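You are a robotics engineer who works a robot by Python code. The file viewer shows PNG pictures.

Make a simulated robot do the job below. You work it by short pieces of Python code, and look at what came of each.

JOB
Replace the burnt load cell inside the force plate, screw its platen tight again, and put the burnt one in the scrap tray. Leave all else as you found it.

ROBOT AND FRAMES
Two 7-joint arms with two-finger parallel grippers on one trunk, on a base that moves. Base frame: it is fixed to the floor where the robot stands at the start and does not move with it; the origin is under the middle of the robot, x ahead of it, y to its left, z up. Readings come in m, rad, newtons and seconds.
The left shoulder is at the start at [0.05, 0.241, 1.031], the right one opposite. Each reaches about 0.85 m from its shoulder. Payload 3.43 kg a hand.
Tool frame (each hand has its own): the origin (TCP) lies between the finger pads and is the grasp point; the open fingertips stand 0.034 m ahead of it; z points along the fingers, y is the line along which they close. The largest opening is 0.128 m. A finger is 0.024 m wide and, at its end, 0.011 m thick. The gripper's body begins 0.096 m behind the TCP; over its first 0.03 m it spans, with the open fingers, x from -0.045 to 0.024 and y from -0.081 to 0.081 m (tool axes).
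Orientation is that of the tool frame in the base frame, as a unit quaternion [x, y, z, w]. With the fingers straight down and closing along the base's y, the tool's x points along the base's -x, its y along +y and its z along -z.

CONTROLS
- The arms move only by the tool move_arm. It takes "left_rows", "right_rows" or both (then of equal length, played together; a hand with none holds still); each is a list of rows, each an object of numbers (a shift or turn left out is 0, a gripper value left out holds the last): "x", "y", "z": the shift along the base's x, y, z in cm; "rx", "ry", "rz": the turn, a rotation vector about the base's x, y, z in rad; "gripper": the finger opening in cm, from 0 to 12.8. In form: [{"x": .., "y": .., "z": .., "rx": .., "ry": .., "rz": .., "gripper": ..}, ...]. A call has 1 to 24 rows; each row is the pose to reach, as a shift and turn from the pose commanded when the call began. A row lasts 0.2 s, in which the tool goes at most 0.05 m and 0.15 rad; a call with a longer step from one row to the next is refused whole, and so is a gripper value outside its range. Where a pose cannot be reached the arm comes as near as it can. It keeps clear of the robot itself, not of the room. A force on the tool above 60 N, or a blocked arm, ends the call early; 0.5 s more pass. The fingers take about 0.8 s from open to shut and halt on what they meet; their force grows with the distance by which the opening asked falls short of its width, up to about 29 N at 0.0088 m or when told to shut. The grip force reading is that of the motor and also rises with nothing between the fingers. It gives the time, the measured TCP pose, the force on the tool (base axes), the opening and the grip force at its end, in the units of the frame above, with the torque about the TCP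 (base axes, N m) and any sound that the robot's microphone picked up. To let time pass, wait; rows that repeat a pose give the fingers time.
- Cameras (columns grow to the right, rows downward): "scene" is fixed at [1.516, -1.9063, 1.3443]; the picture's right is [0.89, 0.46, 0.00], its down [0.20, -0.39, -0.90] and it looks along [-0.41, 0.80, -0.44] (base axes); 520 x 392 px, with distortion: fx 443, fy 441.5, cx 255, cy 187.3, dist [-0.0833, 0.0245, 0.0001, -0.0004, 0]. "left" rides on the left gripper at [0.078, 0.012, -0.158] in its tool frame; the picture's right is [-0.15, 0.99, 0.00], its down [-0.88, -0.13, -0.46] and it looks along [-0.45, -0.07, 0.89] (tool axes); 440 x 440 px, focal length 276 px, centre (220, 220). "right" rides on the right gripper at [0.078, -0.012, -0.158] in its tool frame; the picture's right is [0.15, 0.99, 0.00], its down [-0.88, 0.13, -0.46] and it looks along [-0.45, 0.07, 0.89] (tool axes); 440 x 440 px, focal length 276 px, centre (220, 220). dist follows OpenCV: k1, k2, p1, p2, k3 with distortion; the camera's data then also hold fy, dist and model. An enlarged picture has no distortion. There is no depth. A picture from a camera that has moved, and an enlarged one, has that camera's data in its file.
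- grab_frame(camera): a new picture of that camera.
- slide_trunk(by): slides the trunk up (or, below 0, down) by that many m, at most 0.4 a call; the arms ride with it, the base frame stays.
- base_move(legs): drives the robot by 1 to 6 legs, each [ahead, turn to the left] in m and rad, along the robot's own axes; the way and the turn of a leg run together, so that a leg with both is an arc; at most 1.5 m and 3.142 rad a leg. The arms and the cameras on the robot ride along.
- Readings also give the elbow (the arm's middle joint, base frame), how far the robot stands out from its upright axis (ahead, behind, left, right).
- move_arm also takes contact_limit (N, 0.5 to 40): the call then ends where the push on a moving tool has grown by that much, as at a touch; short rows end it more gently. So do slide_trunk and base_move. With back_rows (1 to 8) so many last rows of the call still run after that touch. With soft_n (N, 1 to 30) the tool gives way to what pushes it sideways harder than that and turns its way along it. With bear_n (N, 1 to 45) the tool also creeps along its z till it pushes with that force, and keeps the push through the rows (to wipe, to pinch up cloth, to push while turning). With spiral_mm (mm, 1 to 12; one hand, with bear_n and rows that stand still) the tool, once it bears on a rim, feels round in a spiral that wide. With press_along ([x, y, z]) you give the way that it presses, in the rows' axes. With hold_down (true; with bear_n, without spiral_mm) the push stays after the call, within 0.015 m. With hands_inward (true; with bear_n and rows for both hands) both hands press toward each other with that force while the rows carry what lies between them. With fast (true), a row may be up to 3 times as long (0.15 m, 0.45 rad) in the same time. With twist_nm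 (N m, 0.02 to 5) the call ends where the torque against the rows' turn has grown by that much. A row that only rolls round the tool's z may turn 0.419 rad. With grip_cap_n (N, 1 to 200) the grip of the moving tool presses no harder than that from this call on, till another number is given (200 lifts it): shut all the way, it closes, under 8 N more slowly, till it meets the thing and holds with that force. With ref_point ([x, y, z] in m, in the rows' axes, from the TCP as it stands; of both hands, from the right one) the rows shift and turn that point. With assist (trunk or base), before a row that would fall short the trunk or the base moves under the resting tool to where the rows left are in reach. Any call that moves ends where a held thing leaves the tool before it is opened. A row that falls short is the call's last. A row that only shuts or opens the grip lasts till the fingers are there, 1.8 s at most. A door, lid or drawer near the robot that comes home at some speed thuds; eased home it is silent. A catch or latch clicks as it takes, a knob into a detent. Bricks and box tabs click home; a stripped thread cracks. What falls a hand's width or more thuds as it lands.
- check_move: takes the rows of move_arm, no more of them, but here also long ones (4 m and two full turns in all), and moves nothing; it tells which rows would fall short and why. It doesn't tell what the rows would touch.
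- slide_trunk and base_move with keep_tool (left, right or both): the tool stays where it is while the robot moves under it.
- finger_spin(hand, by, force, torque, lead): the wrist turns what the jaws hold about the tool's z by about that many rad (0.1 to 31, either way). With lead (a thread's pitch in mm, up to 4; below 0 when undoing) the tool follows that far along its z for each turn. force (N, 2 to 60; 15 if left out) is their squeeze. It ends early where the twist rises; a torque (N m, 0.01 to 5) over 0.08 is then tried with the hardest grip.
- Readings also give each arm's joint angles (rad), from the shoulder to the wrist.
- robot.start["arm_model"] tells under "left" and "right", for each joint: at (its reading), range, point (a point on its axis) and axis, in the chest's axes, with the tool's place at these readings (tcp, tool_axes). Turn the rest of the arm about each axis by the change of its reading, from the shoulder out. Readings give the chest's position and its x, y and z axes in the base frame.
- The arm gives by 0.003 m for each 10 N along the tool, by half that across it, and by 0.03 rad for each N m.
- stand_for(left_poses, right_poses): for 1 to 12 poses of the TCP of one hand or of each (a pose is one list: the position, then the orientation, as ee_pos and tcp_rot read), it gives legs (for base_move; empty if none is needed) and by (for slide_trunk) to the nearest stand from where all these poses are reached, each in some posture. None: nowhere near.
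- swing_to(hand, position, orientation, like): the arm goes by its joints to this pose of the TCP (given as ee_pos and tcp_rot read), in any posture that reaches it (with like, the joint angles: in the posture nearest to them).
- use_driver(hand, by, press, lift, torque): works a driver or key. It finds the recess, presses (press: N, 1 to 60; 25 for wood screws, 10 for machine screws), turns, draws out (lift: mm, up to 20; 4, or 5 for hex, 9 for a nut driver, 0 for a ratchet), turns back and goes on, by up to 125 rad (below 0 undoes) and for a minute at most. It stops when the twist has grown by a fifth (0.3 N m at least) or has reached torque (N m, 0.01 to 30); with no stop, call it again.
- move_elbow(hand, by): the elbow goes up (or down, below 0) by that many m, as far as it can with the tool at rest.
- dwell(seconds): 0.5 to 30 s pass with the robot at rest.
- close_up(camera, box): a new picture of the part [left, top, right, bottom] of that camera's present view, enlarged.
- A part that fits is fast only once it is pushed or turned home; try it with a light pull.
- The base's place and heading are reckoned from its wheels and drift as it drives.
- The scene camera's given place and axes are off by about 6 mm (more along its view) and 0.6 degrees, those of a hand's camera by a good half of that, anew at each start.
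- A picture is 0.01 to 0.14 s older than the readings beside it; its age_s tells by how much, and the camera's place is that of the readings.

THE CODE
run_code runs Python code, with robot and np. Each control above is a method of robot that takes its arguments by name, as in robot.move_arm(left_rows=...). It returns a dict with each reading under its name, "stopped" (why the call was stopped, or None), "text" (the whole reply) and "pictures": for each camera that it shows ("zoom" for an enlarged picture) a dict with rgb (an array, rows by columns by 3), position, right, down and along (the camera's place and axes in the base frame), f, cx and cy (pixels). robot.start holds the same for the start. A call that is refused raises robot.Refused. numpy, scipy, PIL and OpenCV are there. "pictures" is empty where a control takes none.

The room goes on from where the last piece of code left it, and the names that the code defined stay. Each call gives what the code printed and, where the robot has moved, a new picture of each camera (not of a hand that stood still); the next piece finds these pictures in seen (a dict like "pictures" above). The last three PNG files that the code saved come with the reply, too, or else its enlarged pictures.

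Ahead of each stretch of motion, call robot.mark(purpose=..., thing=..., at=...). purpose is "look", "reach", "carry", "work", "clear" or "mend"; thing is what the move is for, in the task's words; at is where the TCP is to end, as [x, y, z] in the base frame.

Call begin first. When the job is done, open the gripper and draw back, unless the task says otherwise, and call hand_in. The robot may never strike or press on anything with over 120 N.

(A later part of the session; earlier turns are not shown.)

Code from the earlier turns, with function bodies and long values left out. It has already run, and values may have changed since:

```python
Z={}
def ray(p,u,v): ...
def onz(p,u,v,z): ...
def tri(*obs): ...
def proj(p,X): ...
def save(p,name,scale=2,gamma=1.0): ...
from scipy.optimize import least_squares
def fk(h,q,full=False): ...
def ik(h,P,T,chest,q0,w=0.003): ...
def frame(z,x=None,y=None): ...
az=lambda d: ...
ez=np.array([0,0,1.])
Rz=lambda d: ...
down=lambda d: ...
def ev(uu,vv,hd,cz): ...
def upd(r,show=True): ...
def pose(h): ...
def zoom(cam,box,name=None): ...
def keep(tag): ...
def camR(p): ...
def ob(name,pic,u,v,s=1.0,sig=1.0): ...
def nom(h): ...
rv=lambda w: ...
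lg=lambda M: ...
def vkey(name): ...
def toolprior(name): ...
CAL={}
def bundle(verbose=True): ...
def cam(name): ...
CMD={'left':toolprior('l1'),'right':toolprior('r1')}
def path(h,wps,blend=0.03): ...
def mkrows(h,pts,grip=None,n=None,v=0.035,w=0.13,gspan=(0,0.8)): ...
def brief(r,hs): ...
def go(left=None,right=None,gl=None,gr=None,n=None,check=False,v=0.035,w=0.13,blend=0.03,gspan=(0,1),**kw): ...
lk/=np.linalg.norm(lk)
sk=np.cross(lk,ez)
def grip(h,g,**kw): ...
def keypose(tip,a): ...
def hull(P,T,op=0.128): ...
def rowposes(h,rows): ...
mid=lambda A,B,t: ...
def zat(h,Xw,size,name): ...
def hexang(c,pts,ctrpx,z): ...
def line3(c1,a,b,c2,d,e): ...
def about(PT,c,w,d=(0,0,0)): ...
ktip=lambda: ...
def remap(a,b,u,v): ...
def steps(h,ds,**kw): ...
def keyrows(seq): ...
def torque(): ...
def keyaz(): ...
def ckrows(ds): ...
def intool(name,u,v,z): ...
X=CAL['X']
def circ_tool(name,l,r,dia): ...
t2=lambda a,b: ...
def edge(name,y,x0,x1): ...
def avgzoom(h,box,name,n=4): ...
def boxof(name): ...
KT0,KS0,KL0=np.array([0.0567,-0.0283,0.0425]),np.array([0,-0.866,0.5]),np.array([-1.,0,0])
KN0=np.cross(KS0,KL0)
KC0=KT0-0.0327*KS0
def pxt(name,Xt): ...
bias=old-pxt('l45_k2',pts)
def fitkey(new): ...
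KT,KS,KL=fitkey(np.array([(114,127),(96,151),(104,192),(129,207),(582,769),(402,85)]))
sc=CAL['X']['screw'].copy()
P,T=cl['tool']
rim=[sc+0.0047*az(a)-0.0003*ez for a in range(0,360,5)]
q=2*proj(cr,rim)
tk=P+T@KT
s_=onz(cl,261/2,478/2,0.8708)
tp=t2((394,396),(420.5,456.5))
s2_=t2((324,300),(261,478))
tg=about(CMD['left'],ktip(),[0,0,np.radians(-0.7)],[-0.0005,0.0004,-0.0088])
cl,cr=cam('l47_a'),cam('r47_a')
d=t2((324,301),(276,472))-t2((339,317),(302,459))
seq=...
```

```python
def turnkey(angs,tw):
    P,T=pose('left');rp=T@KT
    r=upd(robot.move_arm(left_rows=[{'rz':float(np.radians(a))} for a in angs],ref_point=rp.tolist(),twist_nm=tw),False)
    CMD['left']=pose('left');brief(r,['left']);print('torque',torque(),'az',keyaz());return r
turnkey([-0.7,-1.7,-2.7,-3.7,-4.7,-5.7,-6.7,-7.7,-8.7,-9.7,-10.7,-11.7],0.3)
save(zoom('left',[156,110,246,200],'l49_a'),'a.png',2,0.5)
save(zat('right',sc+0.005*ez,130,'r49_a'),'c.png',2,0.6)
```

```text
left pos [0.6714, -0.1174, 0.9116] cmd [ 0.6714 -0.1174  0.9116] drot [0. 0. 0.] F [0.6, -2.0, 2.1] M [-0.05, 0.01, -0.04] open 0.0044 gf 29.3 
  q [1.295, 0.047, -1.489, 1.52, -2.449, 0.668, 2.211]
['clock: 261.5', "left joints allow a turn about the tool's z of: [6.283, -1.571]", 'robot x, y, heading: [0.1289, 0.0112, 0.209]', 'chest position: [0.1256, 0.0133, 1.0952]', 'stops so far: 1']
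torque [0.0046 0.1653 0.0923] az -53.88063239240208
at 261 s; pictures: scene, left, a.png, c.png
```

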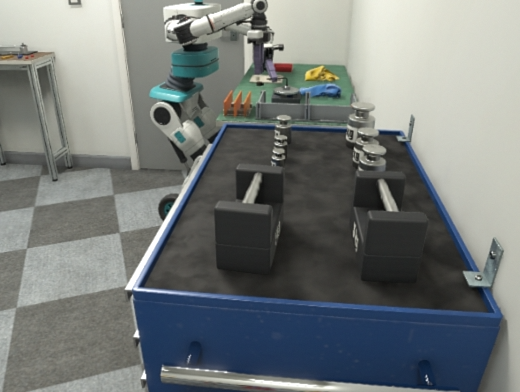

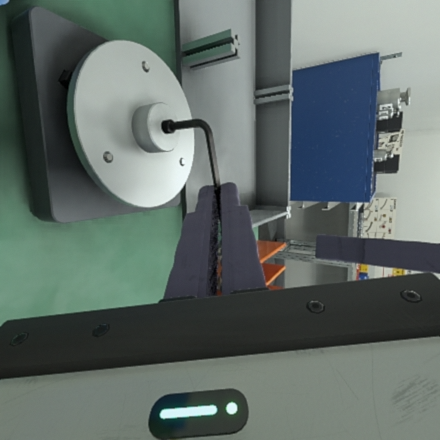

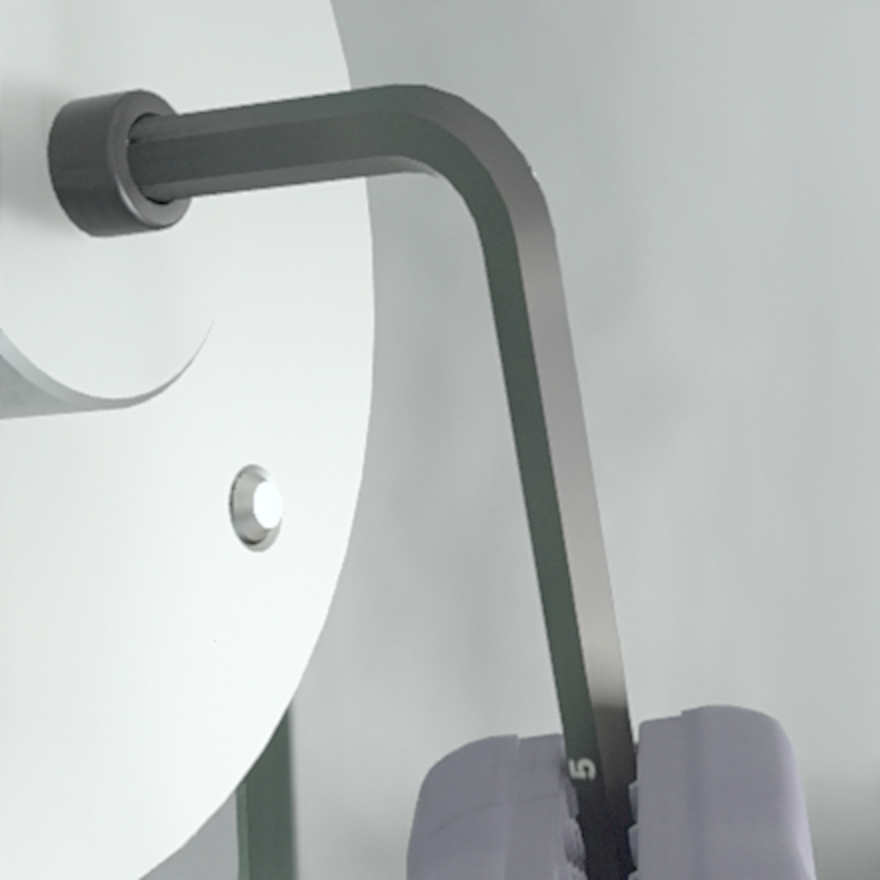

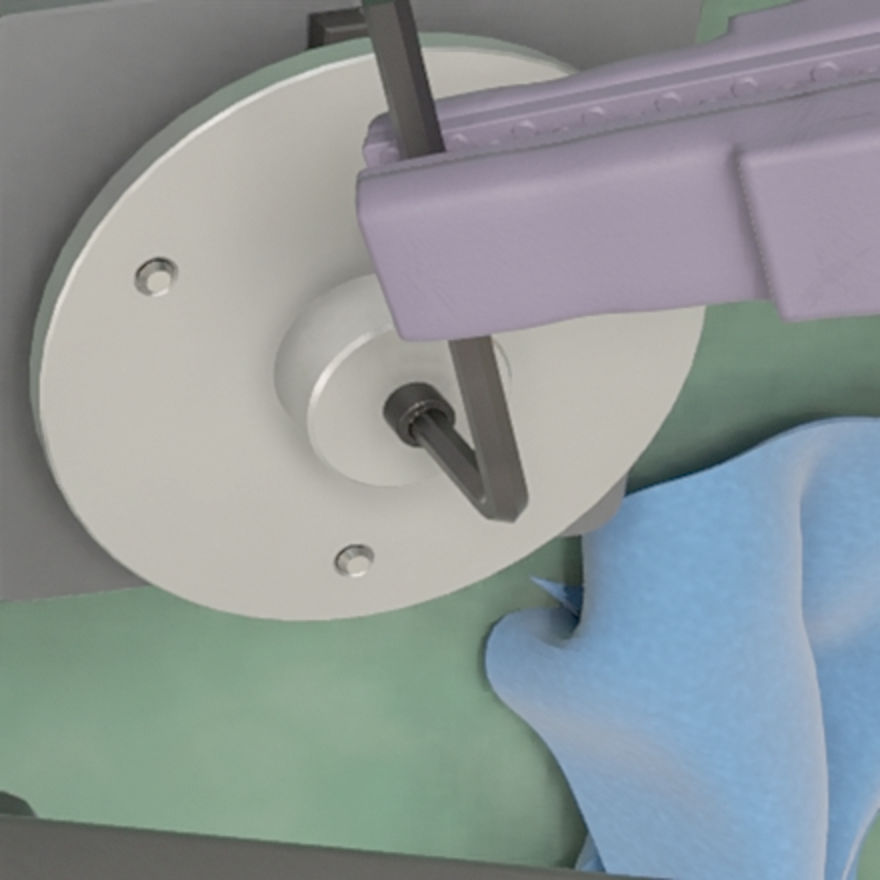

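```python
turnkey([-0.7-1.3*i for i in range(14)],0.25)
save(zoom('left',[156,110,246,200],'l50_a'),'a.png',2,0.5)
```

```text
left pos [0.669, -0.0983, 0.9112] cmd [ 0.669  -0.0983  0.9112] drot [0. 0. 0.] F [-1.8, -2.3, 2.4] M [-0.11, 0.04, -0.01] open 0.0044 gf 29.0 
  q [1.401, 0.131, -1.58, 1.388, -1.534, 0.442, 1.3]
['clock: 264.5', "left joints allow a turn about the tool's z of: [4.189, -3.84]", 'robot x, y, heading: [0.1289, 0.0112, 0.209]', 'chest position: [0.1248, 0.0136, 1.0964]', 'stops so far: 1']
torque [-0.0003  0.1115  0.1408] az -71.63781620484428
at 264 s; pictures: scene, left, a.png
```

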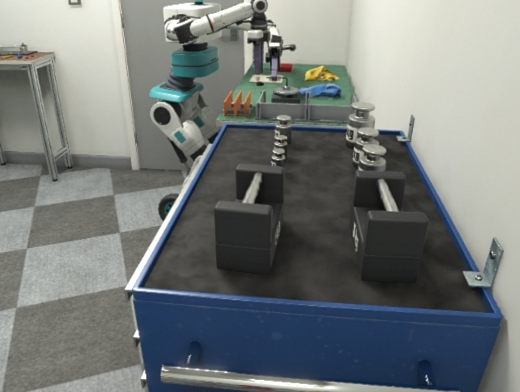

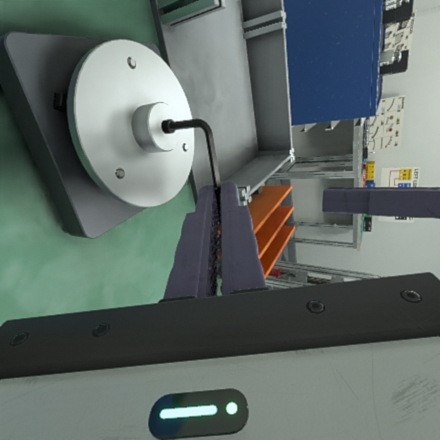

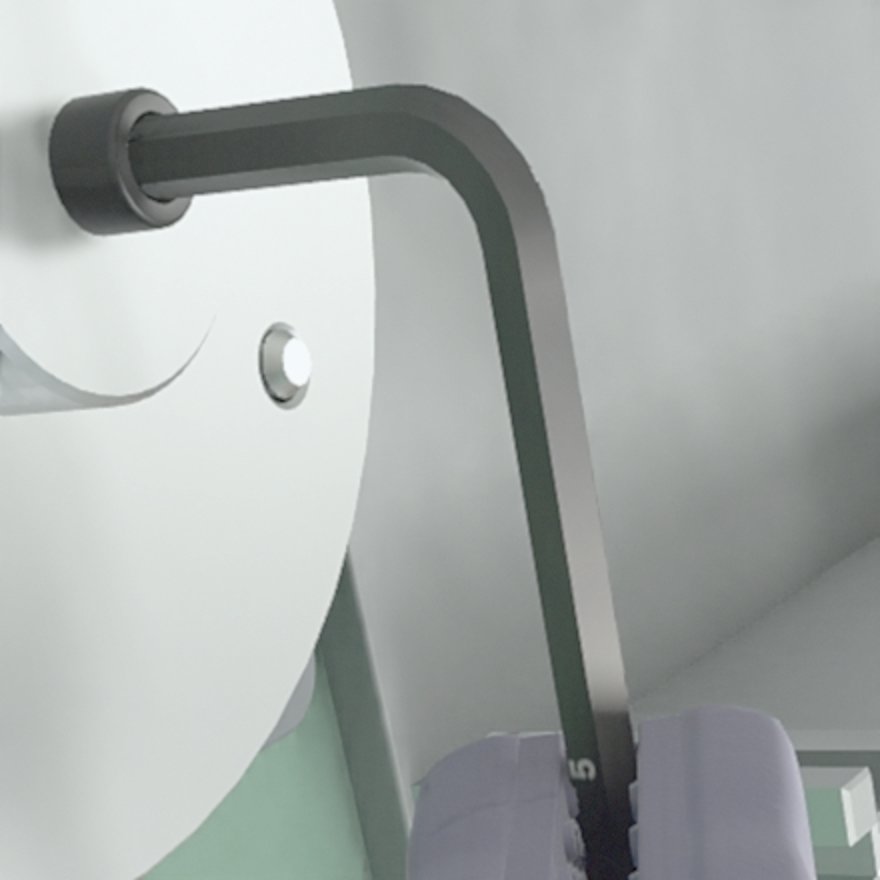

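```python
angs=[-0.7-1.3*i for i in range(16)]
print(ckrows(keyrows([(a,0) for a in angs+[-22,-24,-26,-28,-30]])))
r=turnkey(angs,0.25)
save(zoom('left',[156,110,246,200],'l51_a'),'a.png',2,0.5)
```

```text
every row is in reach
left pos [0.6748, -0.0767, 0.9113] cmd [ 0.6748 -0.0767  0.9113] drot [0. 0. 0.] F [0.9, -3.7, 1.9] M [-0.06, -0.02, 0.09] open 0.0044 gf 29.3 
  q [1.267, 0.033, -1.274, 1.005, -1.087, 0.944, 0.447]
['clock: 268.1', "left joints allow a turn about the tool's z of: [3.491, -3.316]", 'robot x, y, heading: [0.1289, 0.0112, 0.209]', 'chest position: [0.125, 0.0133, 1.0964]', 'stops so far: 1']
torque [0.1512 0.1313 0.2846] az -91.62261384869225
at 268 s; pictures: scene, left, a.png
```

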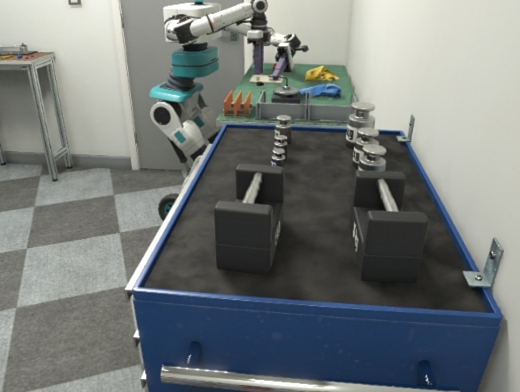

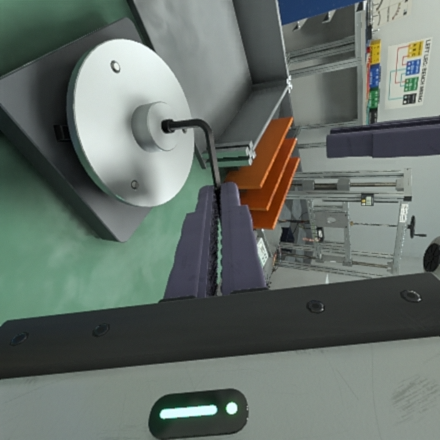

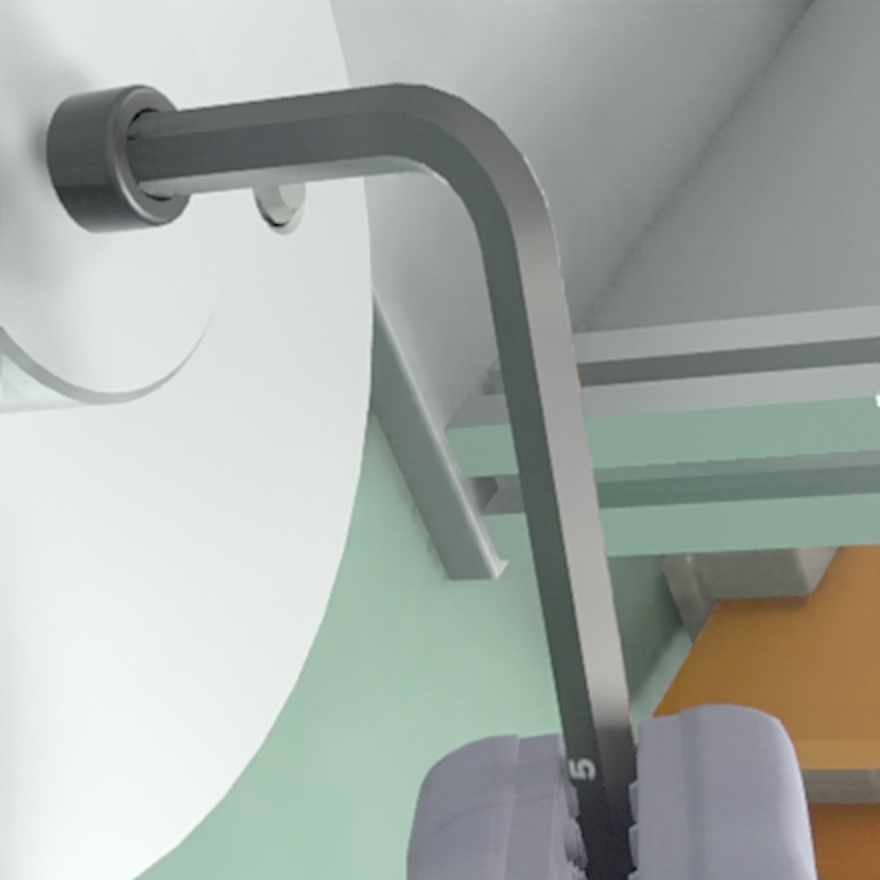

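```python
robot.mark(purpose='clear',thing='hex key out of the screw',at=(CMD['left'][0]+0.016*ez).tolist())
steps('left',keyrows([(1.2,0.0003),(2.4,0.001),(2.6,0.0022),(2.6,0.0036),(2.6,0.0052),(2.6,0.008),(2.6,0.012),(2.6,0.016)]))
save(zoom('left',[156,110,246,200],'l52_a'),'a.png',2,0.6)
save(zat('right',sc+0.003*ez,40,'r52_a'),'b.png',2,0.5)
save(zat('right',sc-0.02*ez,150,'r52_b'),'c.png',2,0.7)
```

```text
left pos [0.6724, -0.0782, 0.9264] cmd [ 0.6738 -0.0794  0.9273] drot [0.0095 0.0021 0.0005] F [-0.3, 0.3, -0.9] M [0.0, 0.0, 0.0] open 0.0044 gf 28.9 
  q [1.3, 0.066, -1.299, 1.091, -1.124, 0.887, 0.565]
['clock: 269.9', "left joints allow a turn about the tool's z of: [3.491, -3.316]", 'robot x, y, heading: [0.1289, 0.0112, 0.209]', 'chest position: [0.125, 0.0137, 1.0964]', 'stops so far: 1']
at 270 s; pictures: scene, left, a.png, b.png, c.png
```

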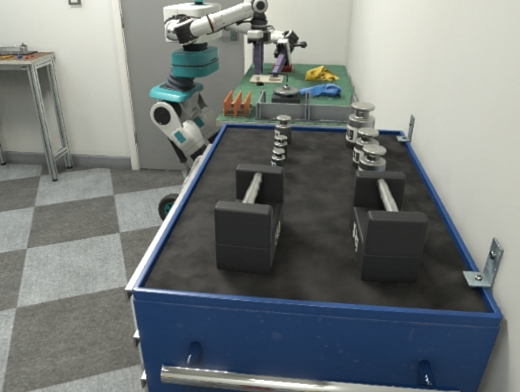

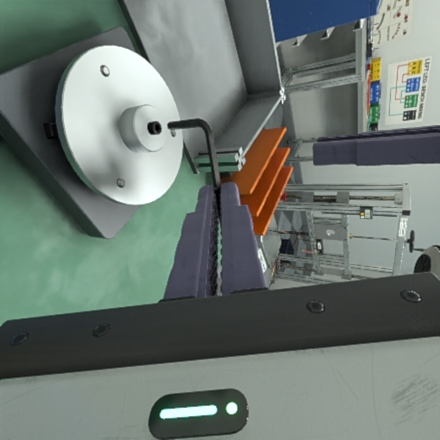

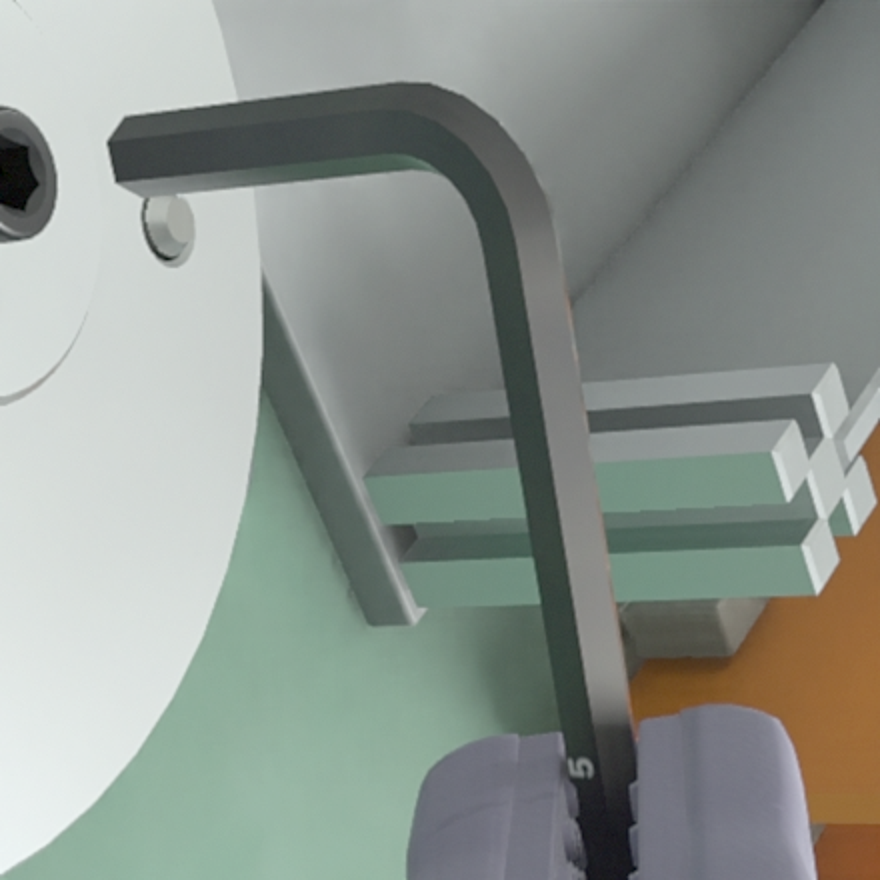

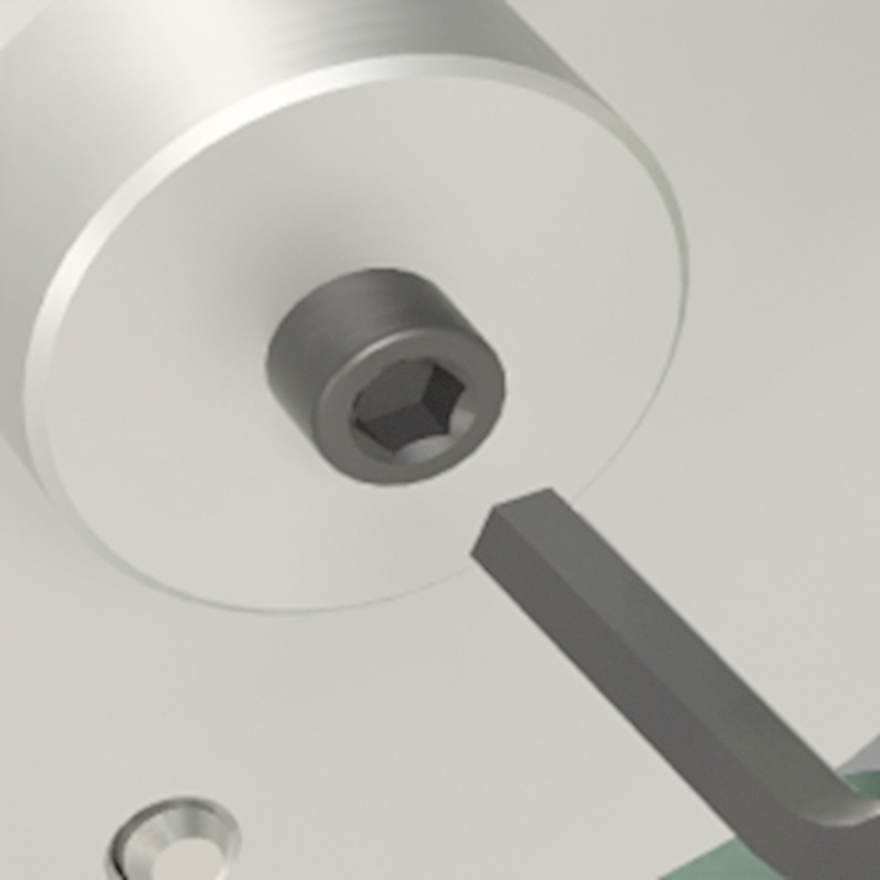

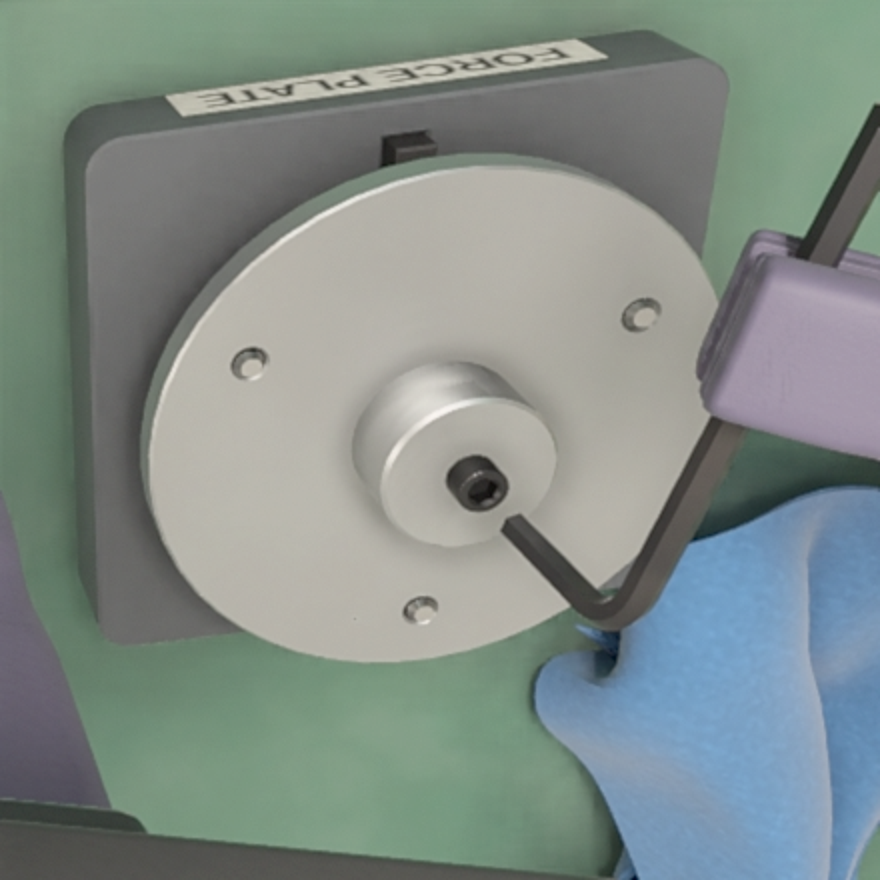

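```python
c=cam('r52_a');print('socket',hexang(c,[(353,424),(392,453),(447,433),(465,386)],(409,405),0.8707))
def fitkey(new,sr=0.15):
    G=np.array([0,0,0.026])
    def tf(x,p): return G+(p-G)@rv(x[3:]).T+x[:3]
    w=np.ones((6,2));w[5,0]=0.2
    s=least_squares(lambda x:np.r_[((pxt('l45_k2',tf(x,pts_))+bias-new)*w).ravel(),x/[0.002,0.0001,0.003,sr,0.3,0.003]],np.zeros(6))
    print(s.x,s.fun[:12]);Rk=rv(s.x[3:])
    return tf(s.x,KT0),Rk@KS0,Rk@KL0
pts_=np.array([KT0-0.0028*KL0,KT0-0.0014*KL0+0.00243*KN0,KT0+0.0014*KL0+0.00243*KN0,KT0+0.0028*KL0,KC0+0.0449*KL0+0.0025*KN0,KC0+0.009*KS0-0.0028*KL0])
KT,KS,KL=fitkey(np.array([(127,117),(108,141),(116,181),(141,196),(581,767),(404,82)]));print(KT,KS,KL)
s=KS/np.linalg.norm(KS);ll=KL-s*(KL@s);ll/=np.linalg.norm(ll)
Tk2=np.c_[sk,lk,ez]@np.c_[s,ll,np.cross(s,ll)].T;KC=KT-0.0327*KS
X=CAL['X'];corner=X['k5']+lk*((X['kshort']-X['k5'])@lk)-0.0025*ez
Pk2=corner-0.001*lk-Tk2@KC;print(Pk2,Tk2[:,2])
for op in (0.0044,0.011):
    f=np.array([Pk2+Tk2@[x,y*(op/2+0.011),0.034] for x in(-.012,.012) for y in(-1,1)]);print(op,'z',f[:,2],'along',(f-corner)@lk)
```

```text
socket [(6.0, 2.85), (8.4, 2.89), (6.9, 2.89), (6.0, 2.85)]
[ 0.0001  0.      0.0005 -0.0222 -0.0594  0.0011] [-0.7941 -0.5719  0.2686  0.3262 -0.3191  0.7927  0.9053 -0.2993 -0.0549 -0.0333  0.0028 -0.2032]
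[ 0.0557 -0.0278  0.047 ] [-0.0293 -0.8547  0.5182] [-0.9982 -0.0017 -0.0593]
[0.4874 0.2419 0.8449] [ 0.505   0.1307 -0.8532]
0.0044 z [0.8222 0.8085 0.8234 0.8097] along [0.0673 0.0673 0.0434 0.0433]
0.011 z [0.8239 0.8067 0.8251 0.808 ] along [0.0673 0.0673 0.0434 0.0433]
at 270 s; pictures: none, as the robot has not moved
```

```python
from scipy.spatial import ConvexHull
from scipy import ndimage as ni
zat('left',sc+0.012*ez,74,'l52_b');zat('right',sc+0.018*ez,74,'r52_c')
def headfit(name,z0=0.8709):
    c=cam(name);g=Z[name]['rgb'].astype(float).mean(2)
    th=np.radians(np.arange(0,360,3));dirs=np.c_[np.cos(th),np.sin(th)]
    c0=proj(c,np.r_[sc[:2],z0-0.003])
    def sil(x):
        a=np.radians(np.arange(0,360,4));cs=np.c_[np.cos(a),np.sin(a),0*a];top=np.r_[sc[:2],z0]
        q=proj(c,np.vstack([top+(x[2]-0.5)*1e-3*cs,top+x[2]*1e-3*cs-0.0005*ez,top+x[2]*1e-3*cs-x[3]*1e-3*ez]))+x[:2]
        return ConvexHull(q).equations
    E=[]
    for d in dirs:
        t=np.arange(8,110,0.25);p=c0+t[:,None]*d;v=ni.map_coordinates(g,[p[:,1]-0.5,p[:,0]-0.5],order=1)
        eq=sil(np.array([0,0,4.9,6.]));den=eq[:,:2]@d;t0=np.min((-(eq[:,:2]@c0+eq[:,2])/den)[den>0])
        dv=ni.gaussian_filter1d(v,3,order=1);w=np.abs(t-t0)<0.3*t0;i=np.argmax(dv*w);k=slice(max(i-6,0),i+7)
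        E.append(c0+d*np.sum(t[k]*dv[k])/np.sum(dv[k]))
    E=np.array(E)
    def f(x):
        eq=sil(x);return (E@eq[:,:2].T+eq[:,2]).max(1)
    s=least_squares(f,[0,0,4.9,6.],loss='cauchy',f_scale=0.3,diff_step=None)
    print(name,'r %.3f h %.3f'%tuple(s.x[2:]),'med res %.2f'%np.median(np.abs(s.fun)))
for n in ('l5_a','l46_a','l52_b','r5_a','r52_c','r52_a','r1_screw','l11_a','l45_a'): headfit(n)
```

```text
l5_a r 4.851 h 6.055 med res 0.09
l46_a r 4.859 h 6.069 med res 0.10
l52_b r 4.842 h 6.101 med res 0.09
r5_a r 4.819 h 6.072 med res 0.06
r52_c r 4.828 h 6.068 med res 0.06
r52_a r 4.871 h 6.084 med res 0.11
r1_screw r 4.863 h 6.138 med res 0.16
l11_a r 4.832 h 5.867 med res 0.12
l45_a r 4.845 h 5.893 med res 0.12
at 270 s; pictures: 363_zoom.png, 365_zoom.png
```

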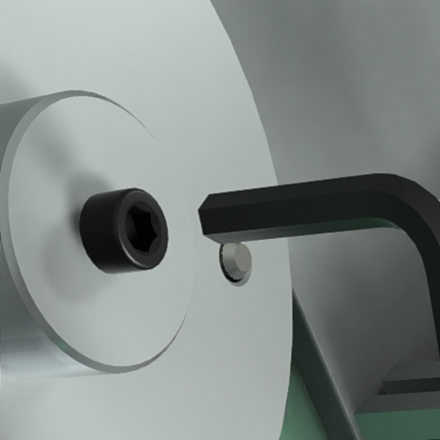

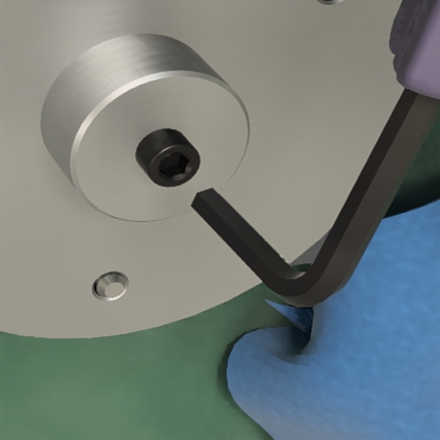

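```python
from scipy.optimize import minimize
import inspect
def headpx(name,z0=0.8709):
    c=cam(name);g=Z[name]['rgb'].astype(float).mean(2)
    a=np.radians(np.arange(0,360,4));cs=np.c_[np.cos(a),np.sin(a),0*a];top=np.r_[sc[:2],z0];c0=proj(c,top-0.003*ez)
    def sil(x): return ConvexHull(proj(c,np.vstack([top+(x[2]-0.5)*1e-3*cs,top+x[2]*1e-3*cs-0.0005*ez,top+x[2]*1e-3*cs-6.07e-3*ez]))+x[:2]).equations
    E=[];eq=sil(np.array([0,0,4.85]))
    for d in cs[:,:2]:
        t=np.arange(8,110,0.25);p=c0+t[:,None]*d;v=ni.map_coordinates(g,[p[:,1]-0.5,p[:,0]-0.5],order=1)
        den=eq[:,:2]@d;t0=np.min((-(eq[:,:2]@c0+eq[:,2])/den)[den>0]);dv=ni.gaussian_filter1d(v,3,order=1);i=np.argmax(dv*(np.abs(t-t0)<0.3*t0));k=slice(max(i-6,0),i+7)
        E.append(c0+d*np.sum(t[k]*dv[k])/np.sum(dv[k]))
    E=np.array(E);s=least_squares(lambda x:(lambda e:(E@e[:,:2].T+e[:,2]).max(1))(sil(x)),[0,0,4.85],loss='cauchy',f_scale=0.3)
    return proj(c,top)+s.x[:2]
def hubpx(name):
    c=cam(name);G=np.sqrt(ni.gaussian_gradient_magnitude(Z[name]['rgb'].astype(float).mean(2),0.9))
    a=np.radians(np.arange(0,360,1));cs=np.c_[np.cos(a),np.sin(a),0*a];top=np.r_[sc[:2],0.8646];tocam=(c['position']-top)[:2];tocam/=np.linalg.norm(tocam)
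    near=cs[:,:2]@tocam>0.2
    def cost(x):
        q=proj(c,np.vstack([top+(x[2]-0.8)*1e-3*cs[cs[:,:2]@tocam>-0.3],top+x[2]*1e-3*cs-0.0008*ez,top+x[2]*1e-3*cs[near]-0.0155*ez]))+x[:2]
        return -ni.map_coordinates(G,[q[:,1]-0.5,q[:,0]-0.5],order=1,mode='nearest').mean()
    best=min(([i,j,r] for i in range(-10,11) for j in range(-10,11) for r in (16.9,17.0,17.1)),key=cost)
    s=minimize(cost,best,method='Nelder-Mead',options=dict(initial_simplex=np.vstack([best,best+np.diag([.5,.5,.05])])))
    return proj(c,top)+s.x[:2],s.x[2]
for a,b in (('l5_a','r5_a'),('l52_b','r52_c')):
    h=tri((cam(a),*headpx(a)),(cam(b),*headpx(b)))[0];(pa,ra),(pb,rb)=hubpx(a),hubpx(b);u_=tri((cam(a),*pa),(cam(b),*pb))[0]
    print(a,(h-u_)*1000,ra,rb)
```

```text
l5_a [-0.0149  0.0001  6.0322] 16.981571594213136 17.041501879642027
l52_b [-0.0094 -0.0394  6.0282] 17.027544326534723 17.05214948680024
at 270 s; pictures: none, as the robot has not moved
```

```python
CMD['left']=toolprior('l52_b');P0,T0=CMD['left']
robot.mark(purpose='carry',thing='hex key back to its rest',at=Pk2.tolist())
wl=[(P0+[-0.015,0.03,0.03],mid(T0,Tk2,0.05)),(Pk2+0.055*ez,mid(T0,Tk2,0.99)),(Pk2+0.010*ez,Tk2)]
rl=mkrows('left',path('left',wl))
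print([(np.round(A[A[:,2].argmin()],3)) for A in [np.vstack([hull(P,T,0.005),P+T@KT]) for P,T in rowposes('left',rl)]][::2])
go(left=wl)
p=zoom('left',[150,70,290,230],'l53_a');save(p,'a.png',2,0.7)
p=zoom('scene',[258,62,288,85],'s53');save(p,'b.png',2,0.7)
```

```text
[array([ 0.731, -0.097,  0.887]), array([ 0.715, -0.063,  0.91 ]), array([ 0.692, -0.02 ,  0.908]), array([0.603, 0.041, 0.899]), array([0.584, 0.09 , 0.891]), array([0.566, 0.138, 0.886]), array([0.52 , 0.163, 0.876]), array([0.501, 0.213, 0.867]), array([0.486, 0.252, 0.84 ]), array([0.487, 0.252, 0.816])]
left pos [0.4892, 0.2424, 0.8552] cmd [0.4874 0.2419 0.8549] drot [-0.0005  0.0058  0.0007] F [0.8, -0.8, 0.1] M [-0.02, 0.04, -0.06] open 0.0044 gf 29.0 
  q [1.719, 0.738, -1.895, 2.421, -2.211, 1.456, 0.349]
['clock: 274.1', "left joints allow a turn about the tool's z of: [3.84, -3.142]", 'robot x, y, heading: [0.1289, 0.0112, 0.209]', 'chest position: [0.1261, 0.0124, 1.0981]', 'stops so far: 1']
at 274 s; pictures: scene, left, a.png, b.png
```

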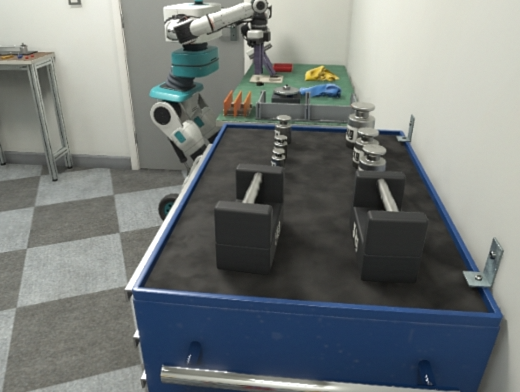

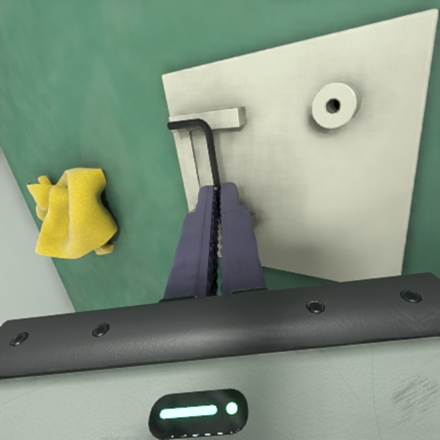

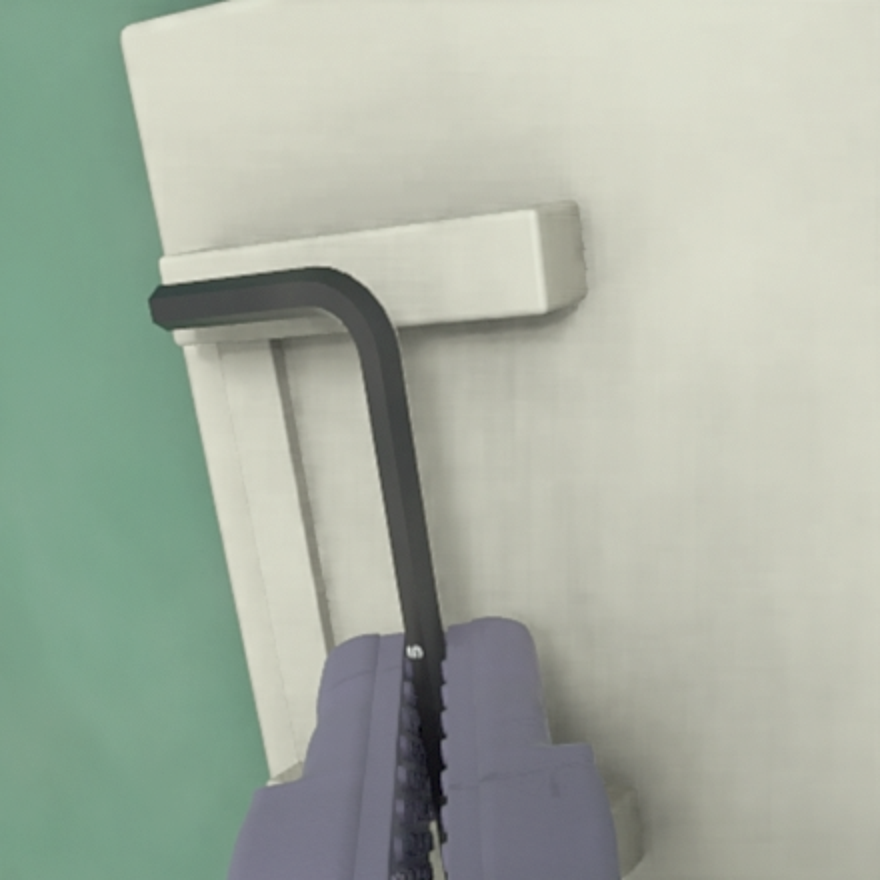

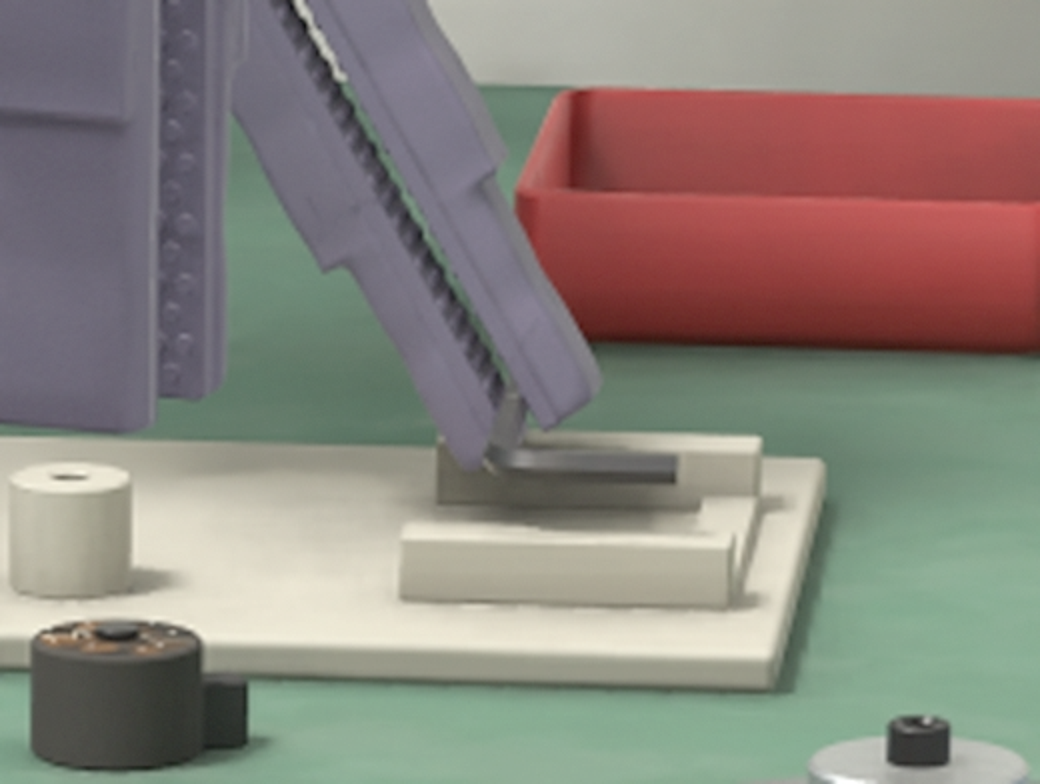

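```python
steps('left',[(-0.001*a,-0.0007*a,z) for a,z in [(0.5,-0.002),(1,-0.0045),(1,-0.0065),(1,-0.008),(1,-0.009),(1,-0.0098)]],contact_limit=3)
T0=CMD['left'][1];dd=-0.0015*T0[:,1]
robot.mark(purpose='clear',thing='hex key on its rest',at=(CMD['left'][0]-0.04*T0[:,2]).tolist())
r=upd(robot.move_arm(left_rows=[dict(x=dd[0]*50,y=dd[1]*50,z=dd[2]*50,gripper=1.25),dict(x=dd[0]*100,y=dd[1]*100,z=dd[2]*100)]),False);CMD['left']=(CMD['left'][0]+dd,T0);brief(r,['left'])
p=zoom('left',[150,70,290,230],'l54_a');save(p,'a.png',2,0.7)
p=zoom('scene',[258,62,288,85],'s54');save(p,'b.png',2,0.7)
```

```text
left pos [0.4867, 0.2406, 0.8446] cmd [0.4864 0.2412 0.8451] drot [ 0.0017 -0.0011  0.0025] F [0.6, 0.9, 1.8] M [0.08, 0.0, 0.01] open 0.0044 gf 29.0 
  q [1.691, 0.728, -1.911, 2.419, -2.251, 1.456, 0.367]
['clock: 275.6', "left joints allow a turn about the tool's z of: [3.84, -3.316]", 'robot x, y, heading: [0.1289, 0.0112, 0.209]', 'chest position: [0.126, 0.0124, 1.0981]', 'stops so far: 1']
left pos [0.4862, 0.2399, 0.8476] cmd [0.4876 0.2416 0.8459] drot [0.0036 0.0005 0.0002] F [0.0, 0.4, 3.9] M [0.03, 0.04, 0.01] open 0.012 gf 0.2 
  q [1.695, 0.726, -1.909, 2.421, -2.246, 1.459, 0.368]
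['clock: 276.6', "left joints allow a turn about the tool's z of: [3.84, -3.316]", 'robot x, y, heading: [0.1289, 0.0112, 0.209]', 'chest position: [0.1258, 0.0123, 1.098]', 'stops so far: 1']
at 277 s; pictures: scene, left, a.png, b.png
```

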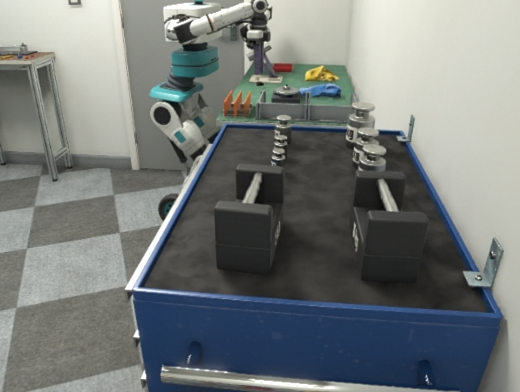

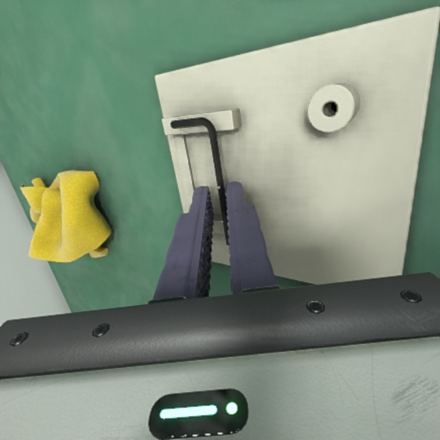

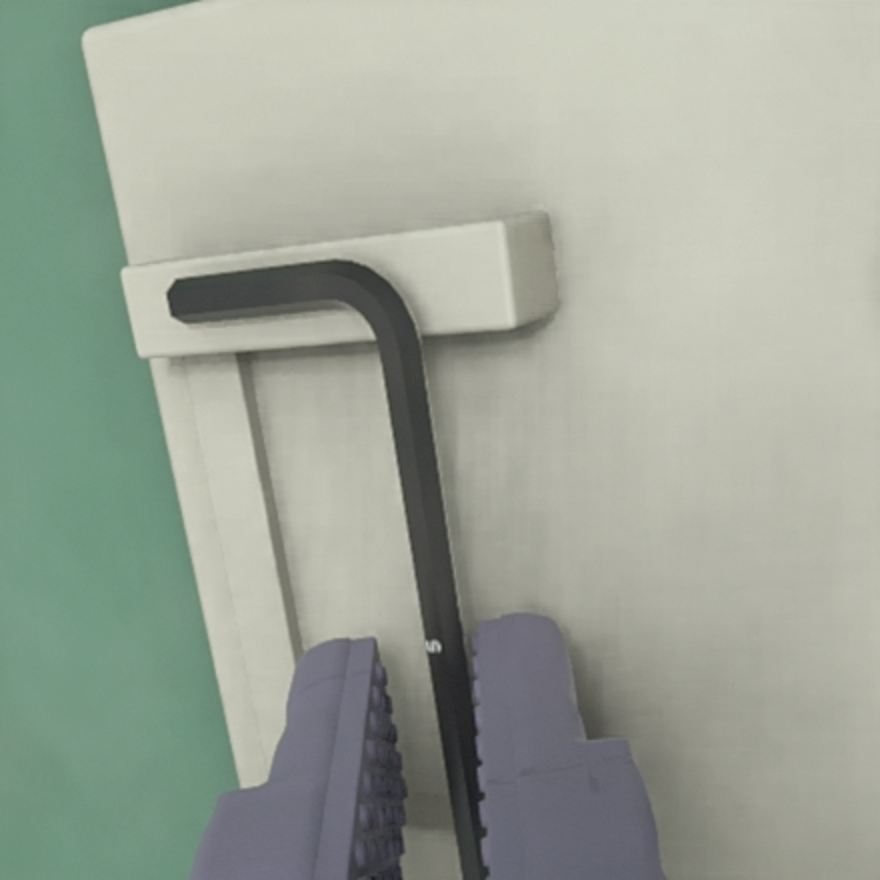

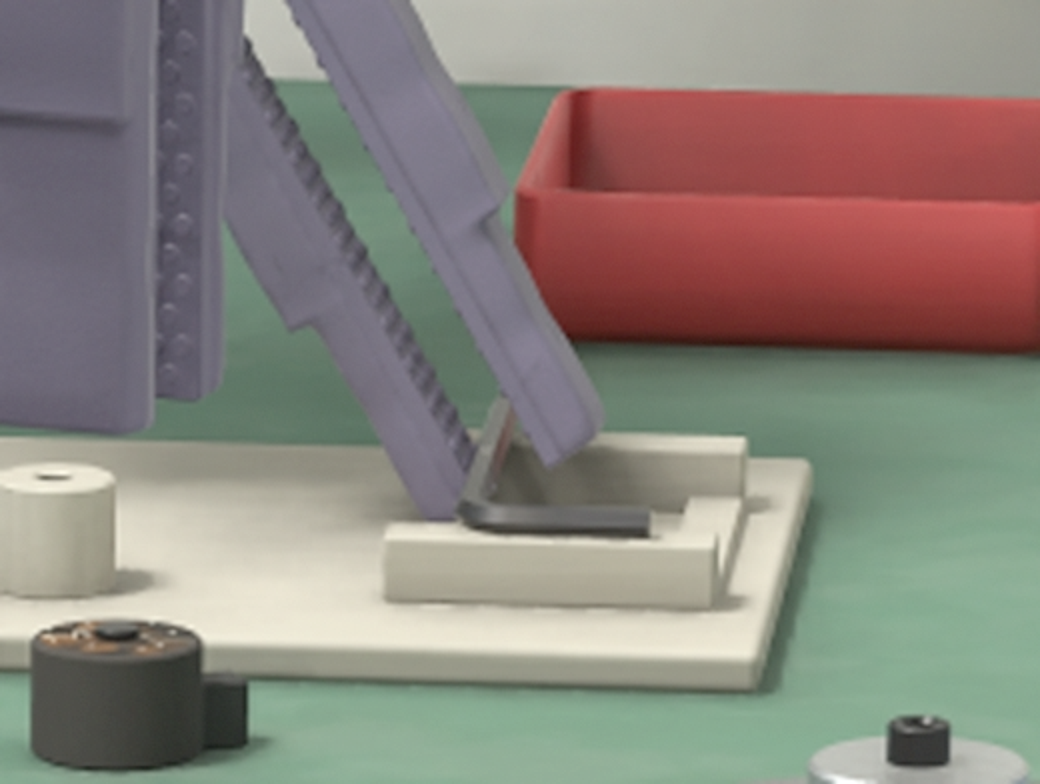

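```python
P0,T0=CMD['left'];BX=np.array([0.4998,0.0872,0.8225]);TBn=down(62)
robot.mark(purpose='reach',thing='burnt load cell',at=[BX[0],BX[1],0.8435])
wl=[(P0-0.055*T0[:,2]+0.001*T0[:,1],T0),(np.r_[BX[:2]+[0,0.004],0.905],TBn),(np.r_[BX[:2],0.875],TBn)]
go(left=wl,gl=4.6,gspan=(0.35,1),blend=0.022,v=0.028)
save(zat('left',BX,120,'l55_a'),'a.png',2,0.7)
```

```text
left pos [0.5009, 0.0874, 0.8743] cmd [0.4998 0.0872 0.875 ] drot [0.0017 0.001  0.0001] F [0.4, 0.2, 0.3] M [-0.01, -0.02, -0.02] open 0.0462 gf 0.0 
  q [1.716, 0.232, -1.679, 1.785, -1.447, 1.471, -0.728]
['clock: 279.7', "left joints allow a turn about the tool's z of: [2.269, -4.363]", 'robot x, y, heading: [0.1289, 0.0112, 0.209]', 'chest position: [0.1255, 0.0126, 1.0959]', 'stops so far: 1']
at 280 s; pictures: scene, left, a.png
```

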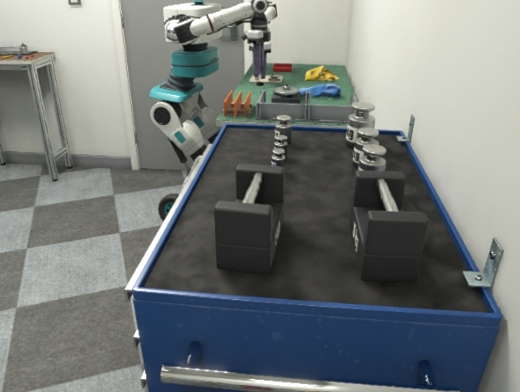

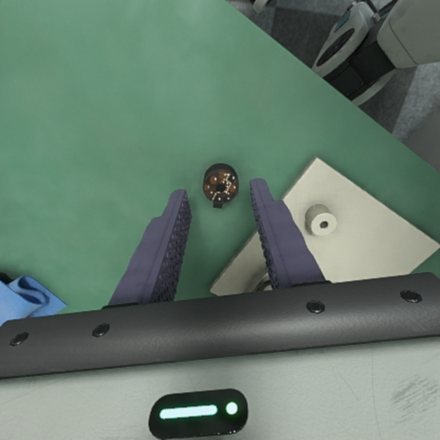

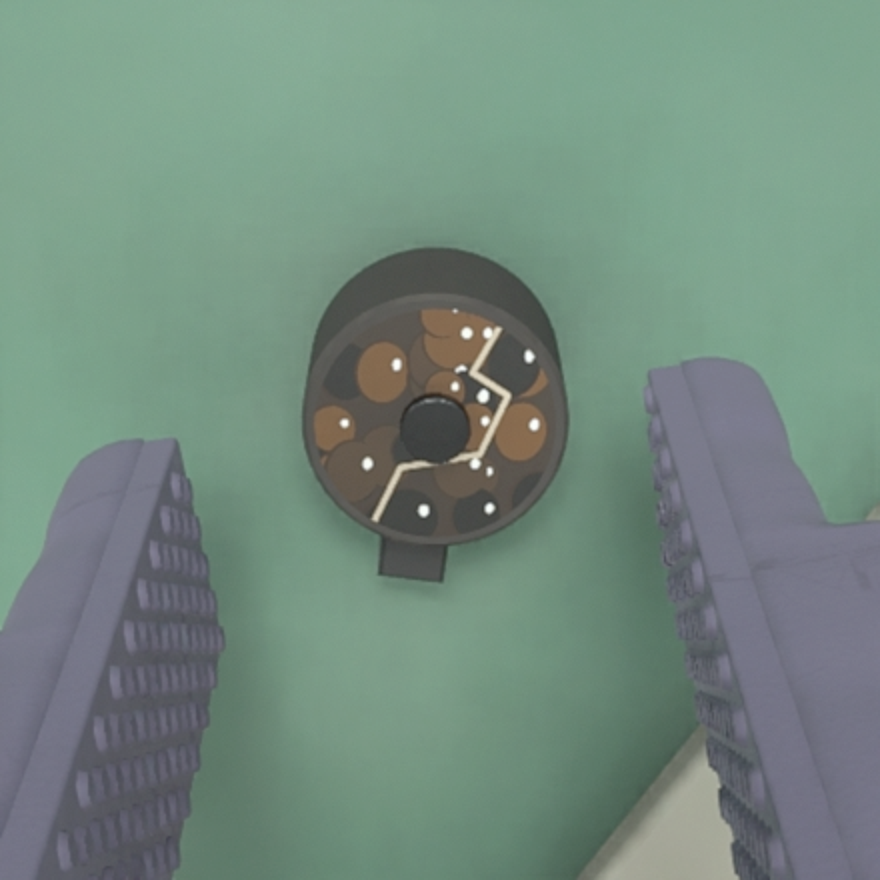

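```python
c=cam('l55_a');P,T=c['tool'];b=onz(c,435/2,431/2,0.8225);dd=b-P;dd[2]=0.845-P[2];print(b,dd)
c=cam('l1');TR=[onz(c,*a,0.83) for a in [(335,25),(348,111),(430,90)]];TRC=(TR[0]+TR[2])/2;print(TR,TRC)
r=go(left=[(CMD['left'][0]+dd,TBn)],n=5)
r=grip('left',0)
if 0.026<r['left_opening']<0.032:
    TT=down(25);P0=CMD['left'][0]
    robot.mark(purpose='carry',thing='burnt load cell to the scrap tray',at=[TRC[0],TRC[1],0.848])
    go(left=[(P0+0.065*ez,TBn),(np.r_[TRC[:2]+[0,-0.005],0.915],TT),(np.r_[TRC[:2],0.893],TT)],blend=0.035)
    save(zat('left',TRC-0.01*ez,220,'l56_a'),'a.png',2,0.7)
    save(zoom('scene',[268,54,298,77],'s56'),'b.png',2,0.8)
```

```text
[0.4996 0.086  0.8225] [-0.0018 -0.0011 -0.0295]
[array([0.4184, 0.416 , 0.83  ]), array([0.5193, 0.4601, 0.83  ]), array([0.4855, 0.568 , 0.83  ])] [0.4519 0.492  0.83  ]
left pos [0.5006, 0.0847, 0.8452] cmd [0.498  0.0861 0.8455] drot [ 0.001  -0.0017  0.0001] F [-0.1, -0.9, 0.7] M [0.01, 0.01, 0.02] open 0.0462 gf 0.0 
  q [1.669, 0.223, -1.721, 1.787, -1.506, 1.428, -0.712]
['clock: 281.0', "left joints allow a turn about the tool's z of: [2.269, -3.665]", 'robot x, y, heading: [0.1289, 0.0112, 0.209]', 'chest position: [0.1256, 0.0126, 1.0959]', 'stops so far: 1']
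left pos [0.5006, 0.0845, 0.8452] cmd [0.498  0.0861 0.8455] drot [ 0.001  -0.0017  0.0001] F [-0.7, 0.1, -0.5] M [-0.03, -0.01, 0.0] open 0.0289 gf 28.9 
  q [1.669, 0.223, -1.721, 1.787, -1.506, 1.428, -0.712]
['clock: 282.4', "left joints allow a turn about the tool's z of: [2.269, -3.665]", 'robot x, y, heading: [0.1289, 0.0112, 0.209]', 'chest position: [0.1255, 0.0126, 1.0959]', 'stops so far: 1']
left pos [0.4507, 0.4922, 0.8932] cmd [0.4519 0.492  0.893 ] drot [-0.0015 -0.0024  0.0012] F [-0.8, -0.1, -0.6] M [0.0, 0.02, -0.01] open 0.0289 gf 28.5 
  q [1.723, 1.312, -1.648, 1.841, -1.515, 1.625, -2.381]
['clock: 286.3', "left joints allow a turn about the tool's z of: [0.524, -5.236]", 'robot x, y, heading: [0.1289, 0.0112, 0.209]', 'chest position: [0.126, 0.0128, 1.0988]', 'stops so far: 1']
at 286 s; pictures: scene, left, a.png, b.png
```

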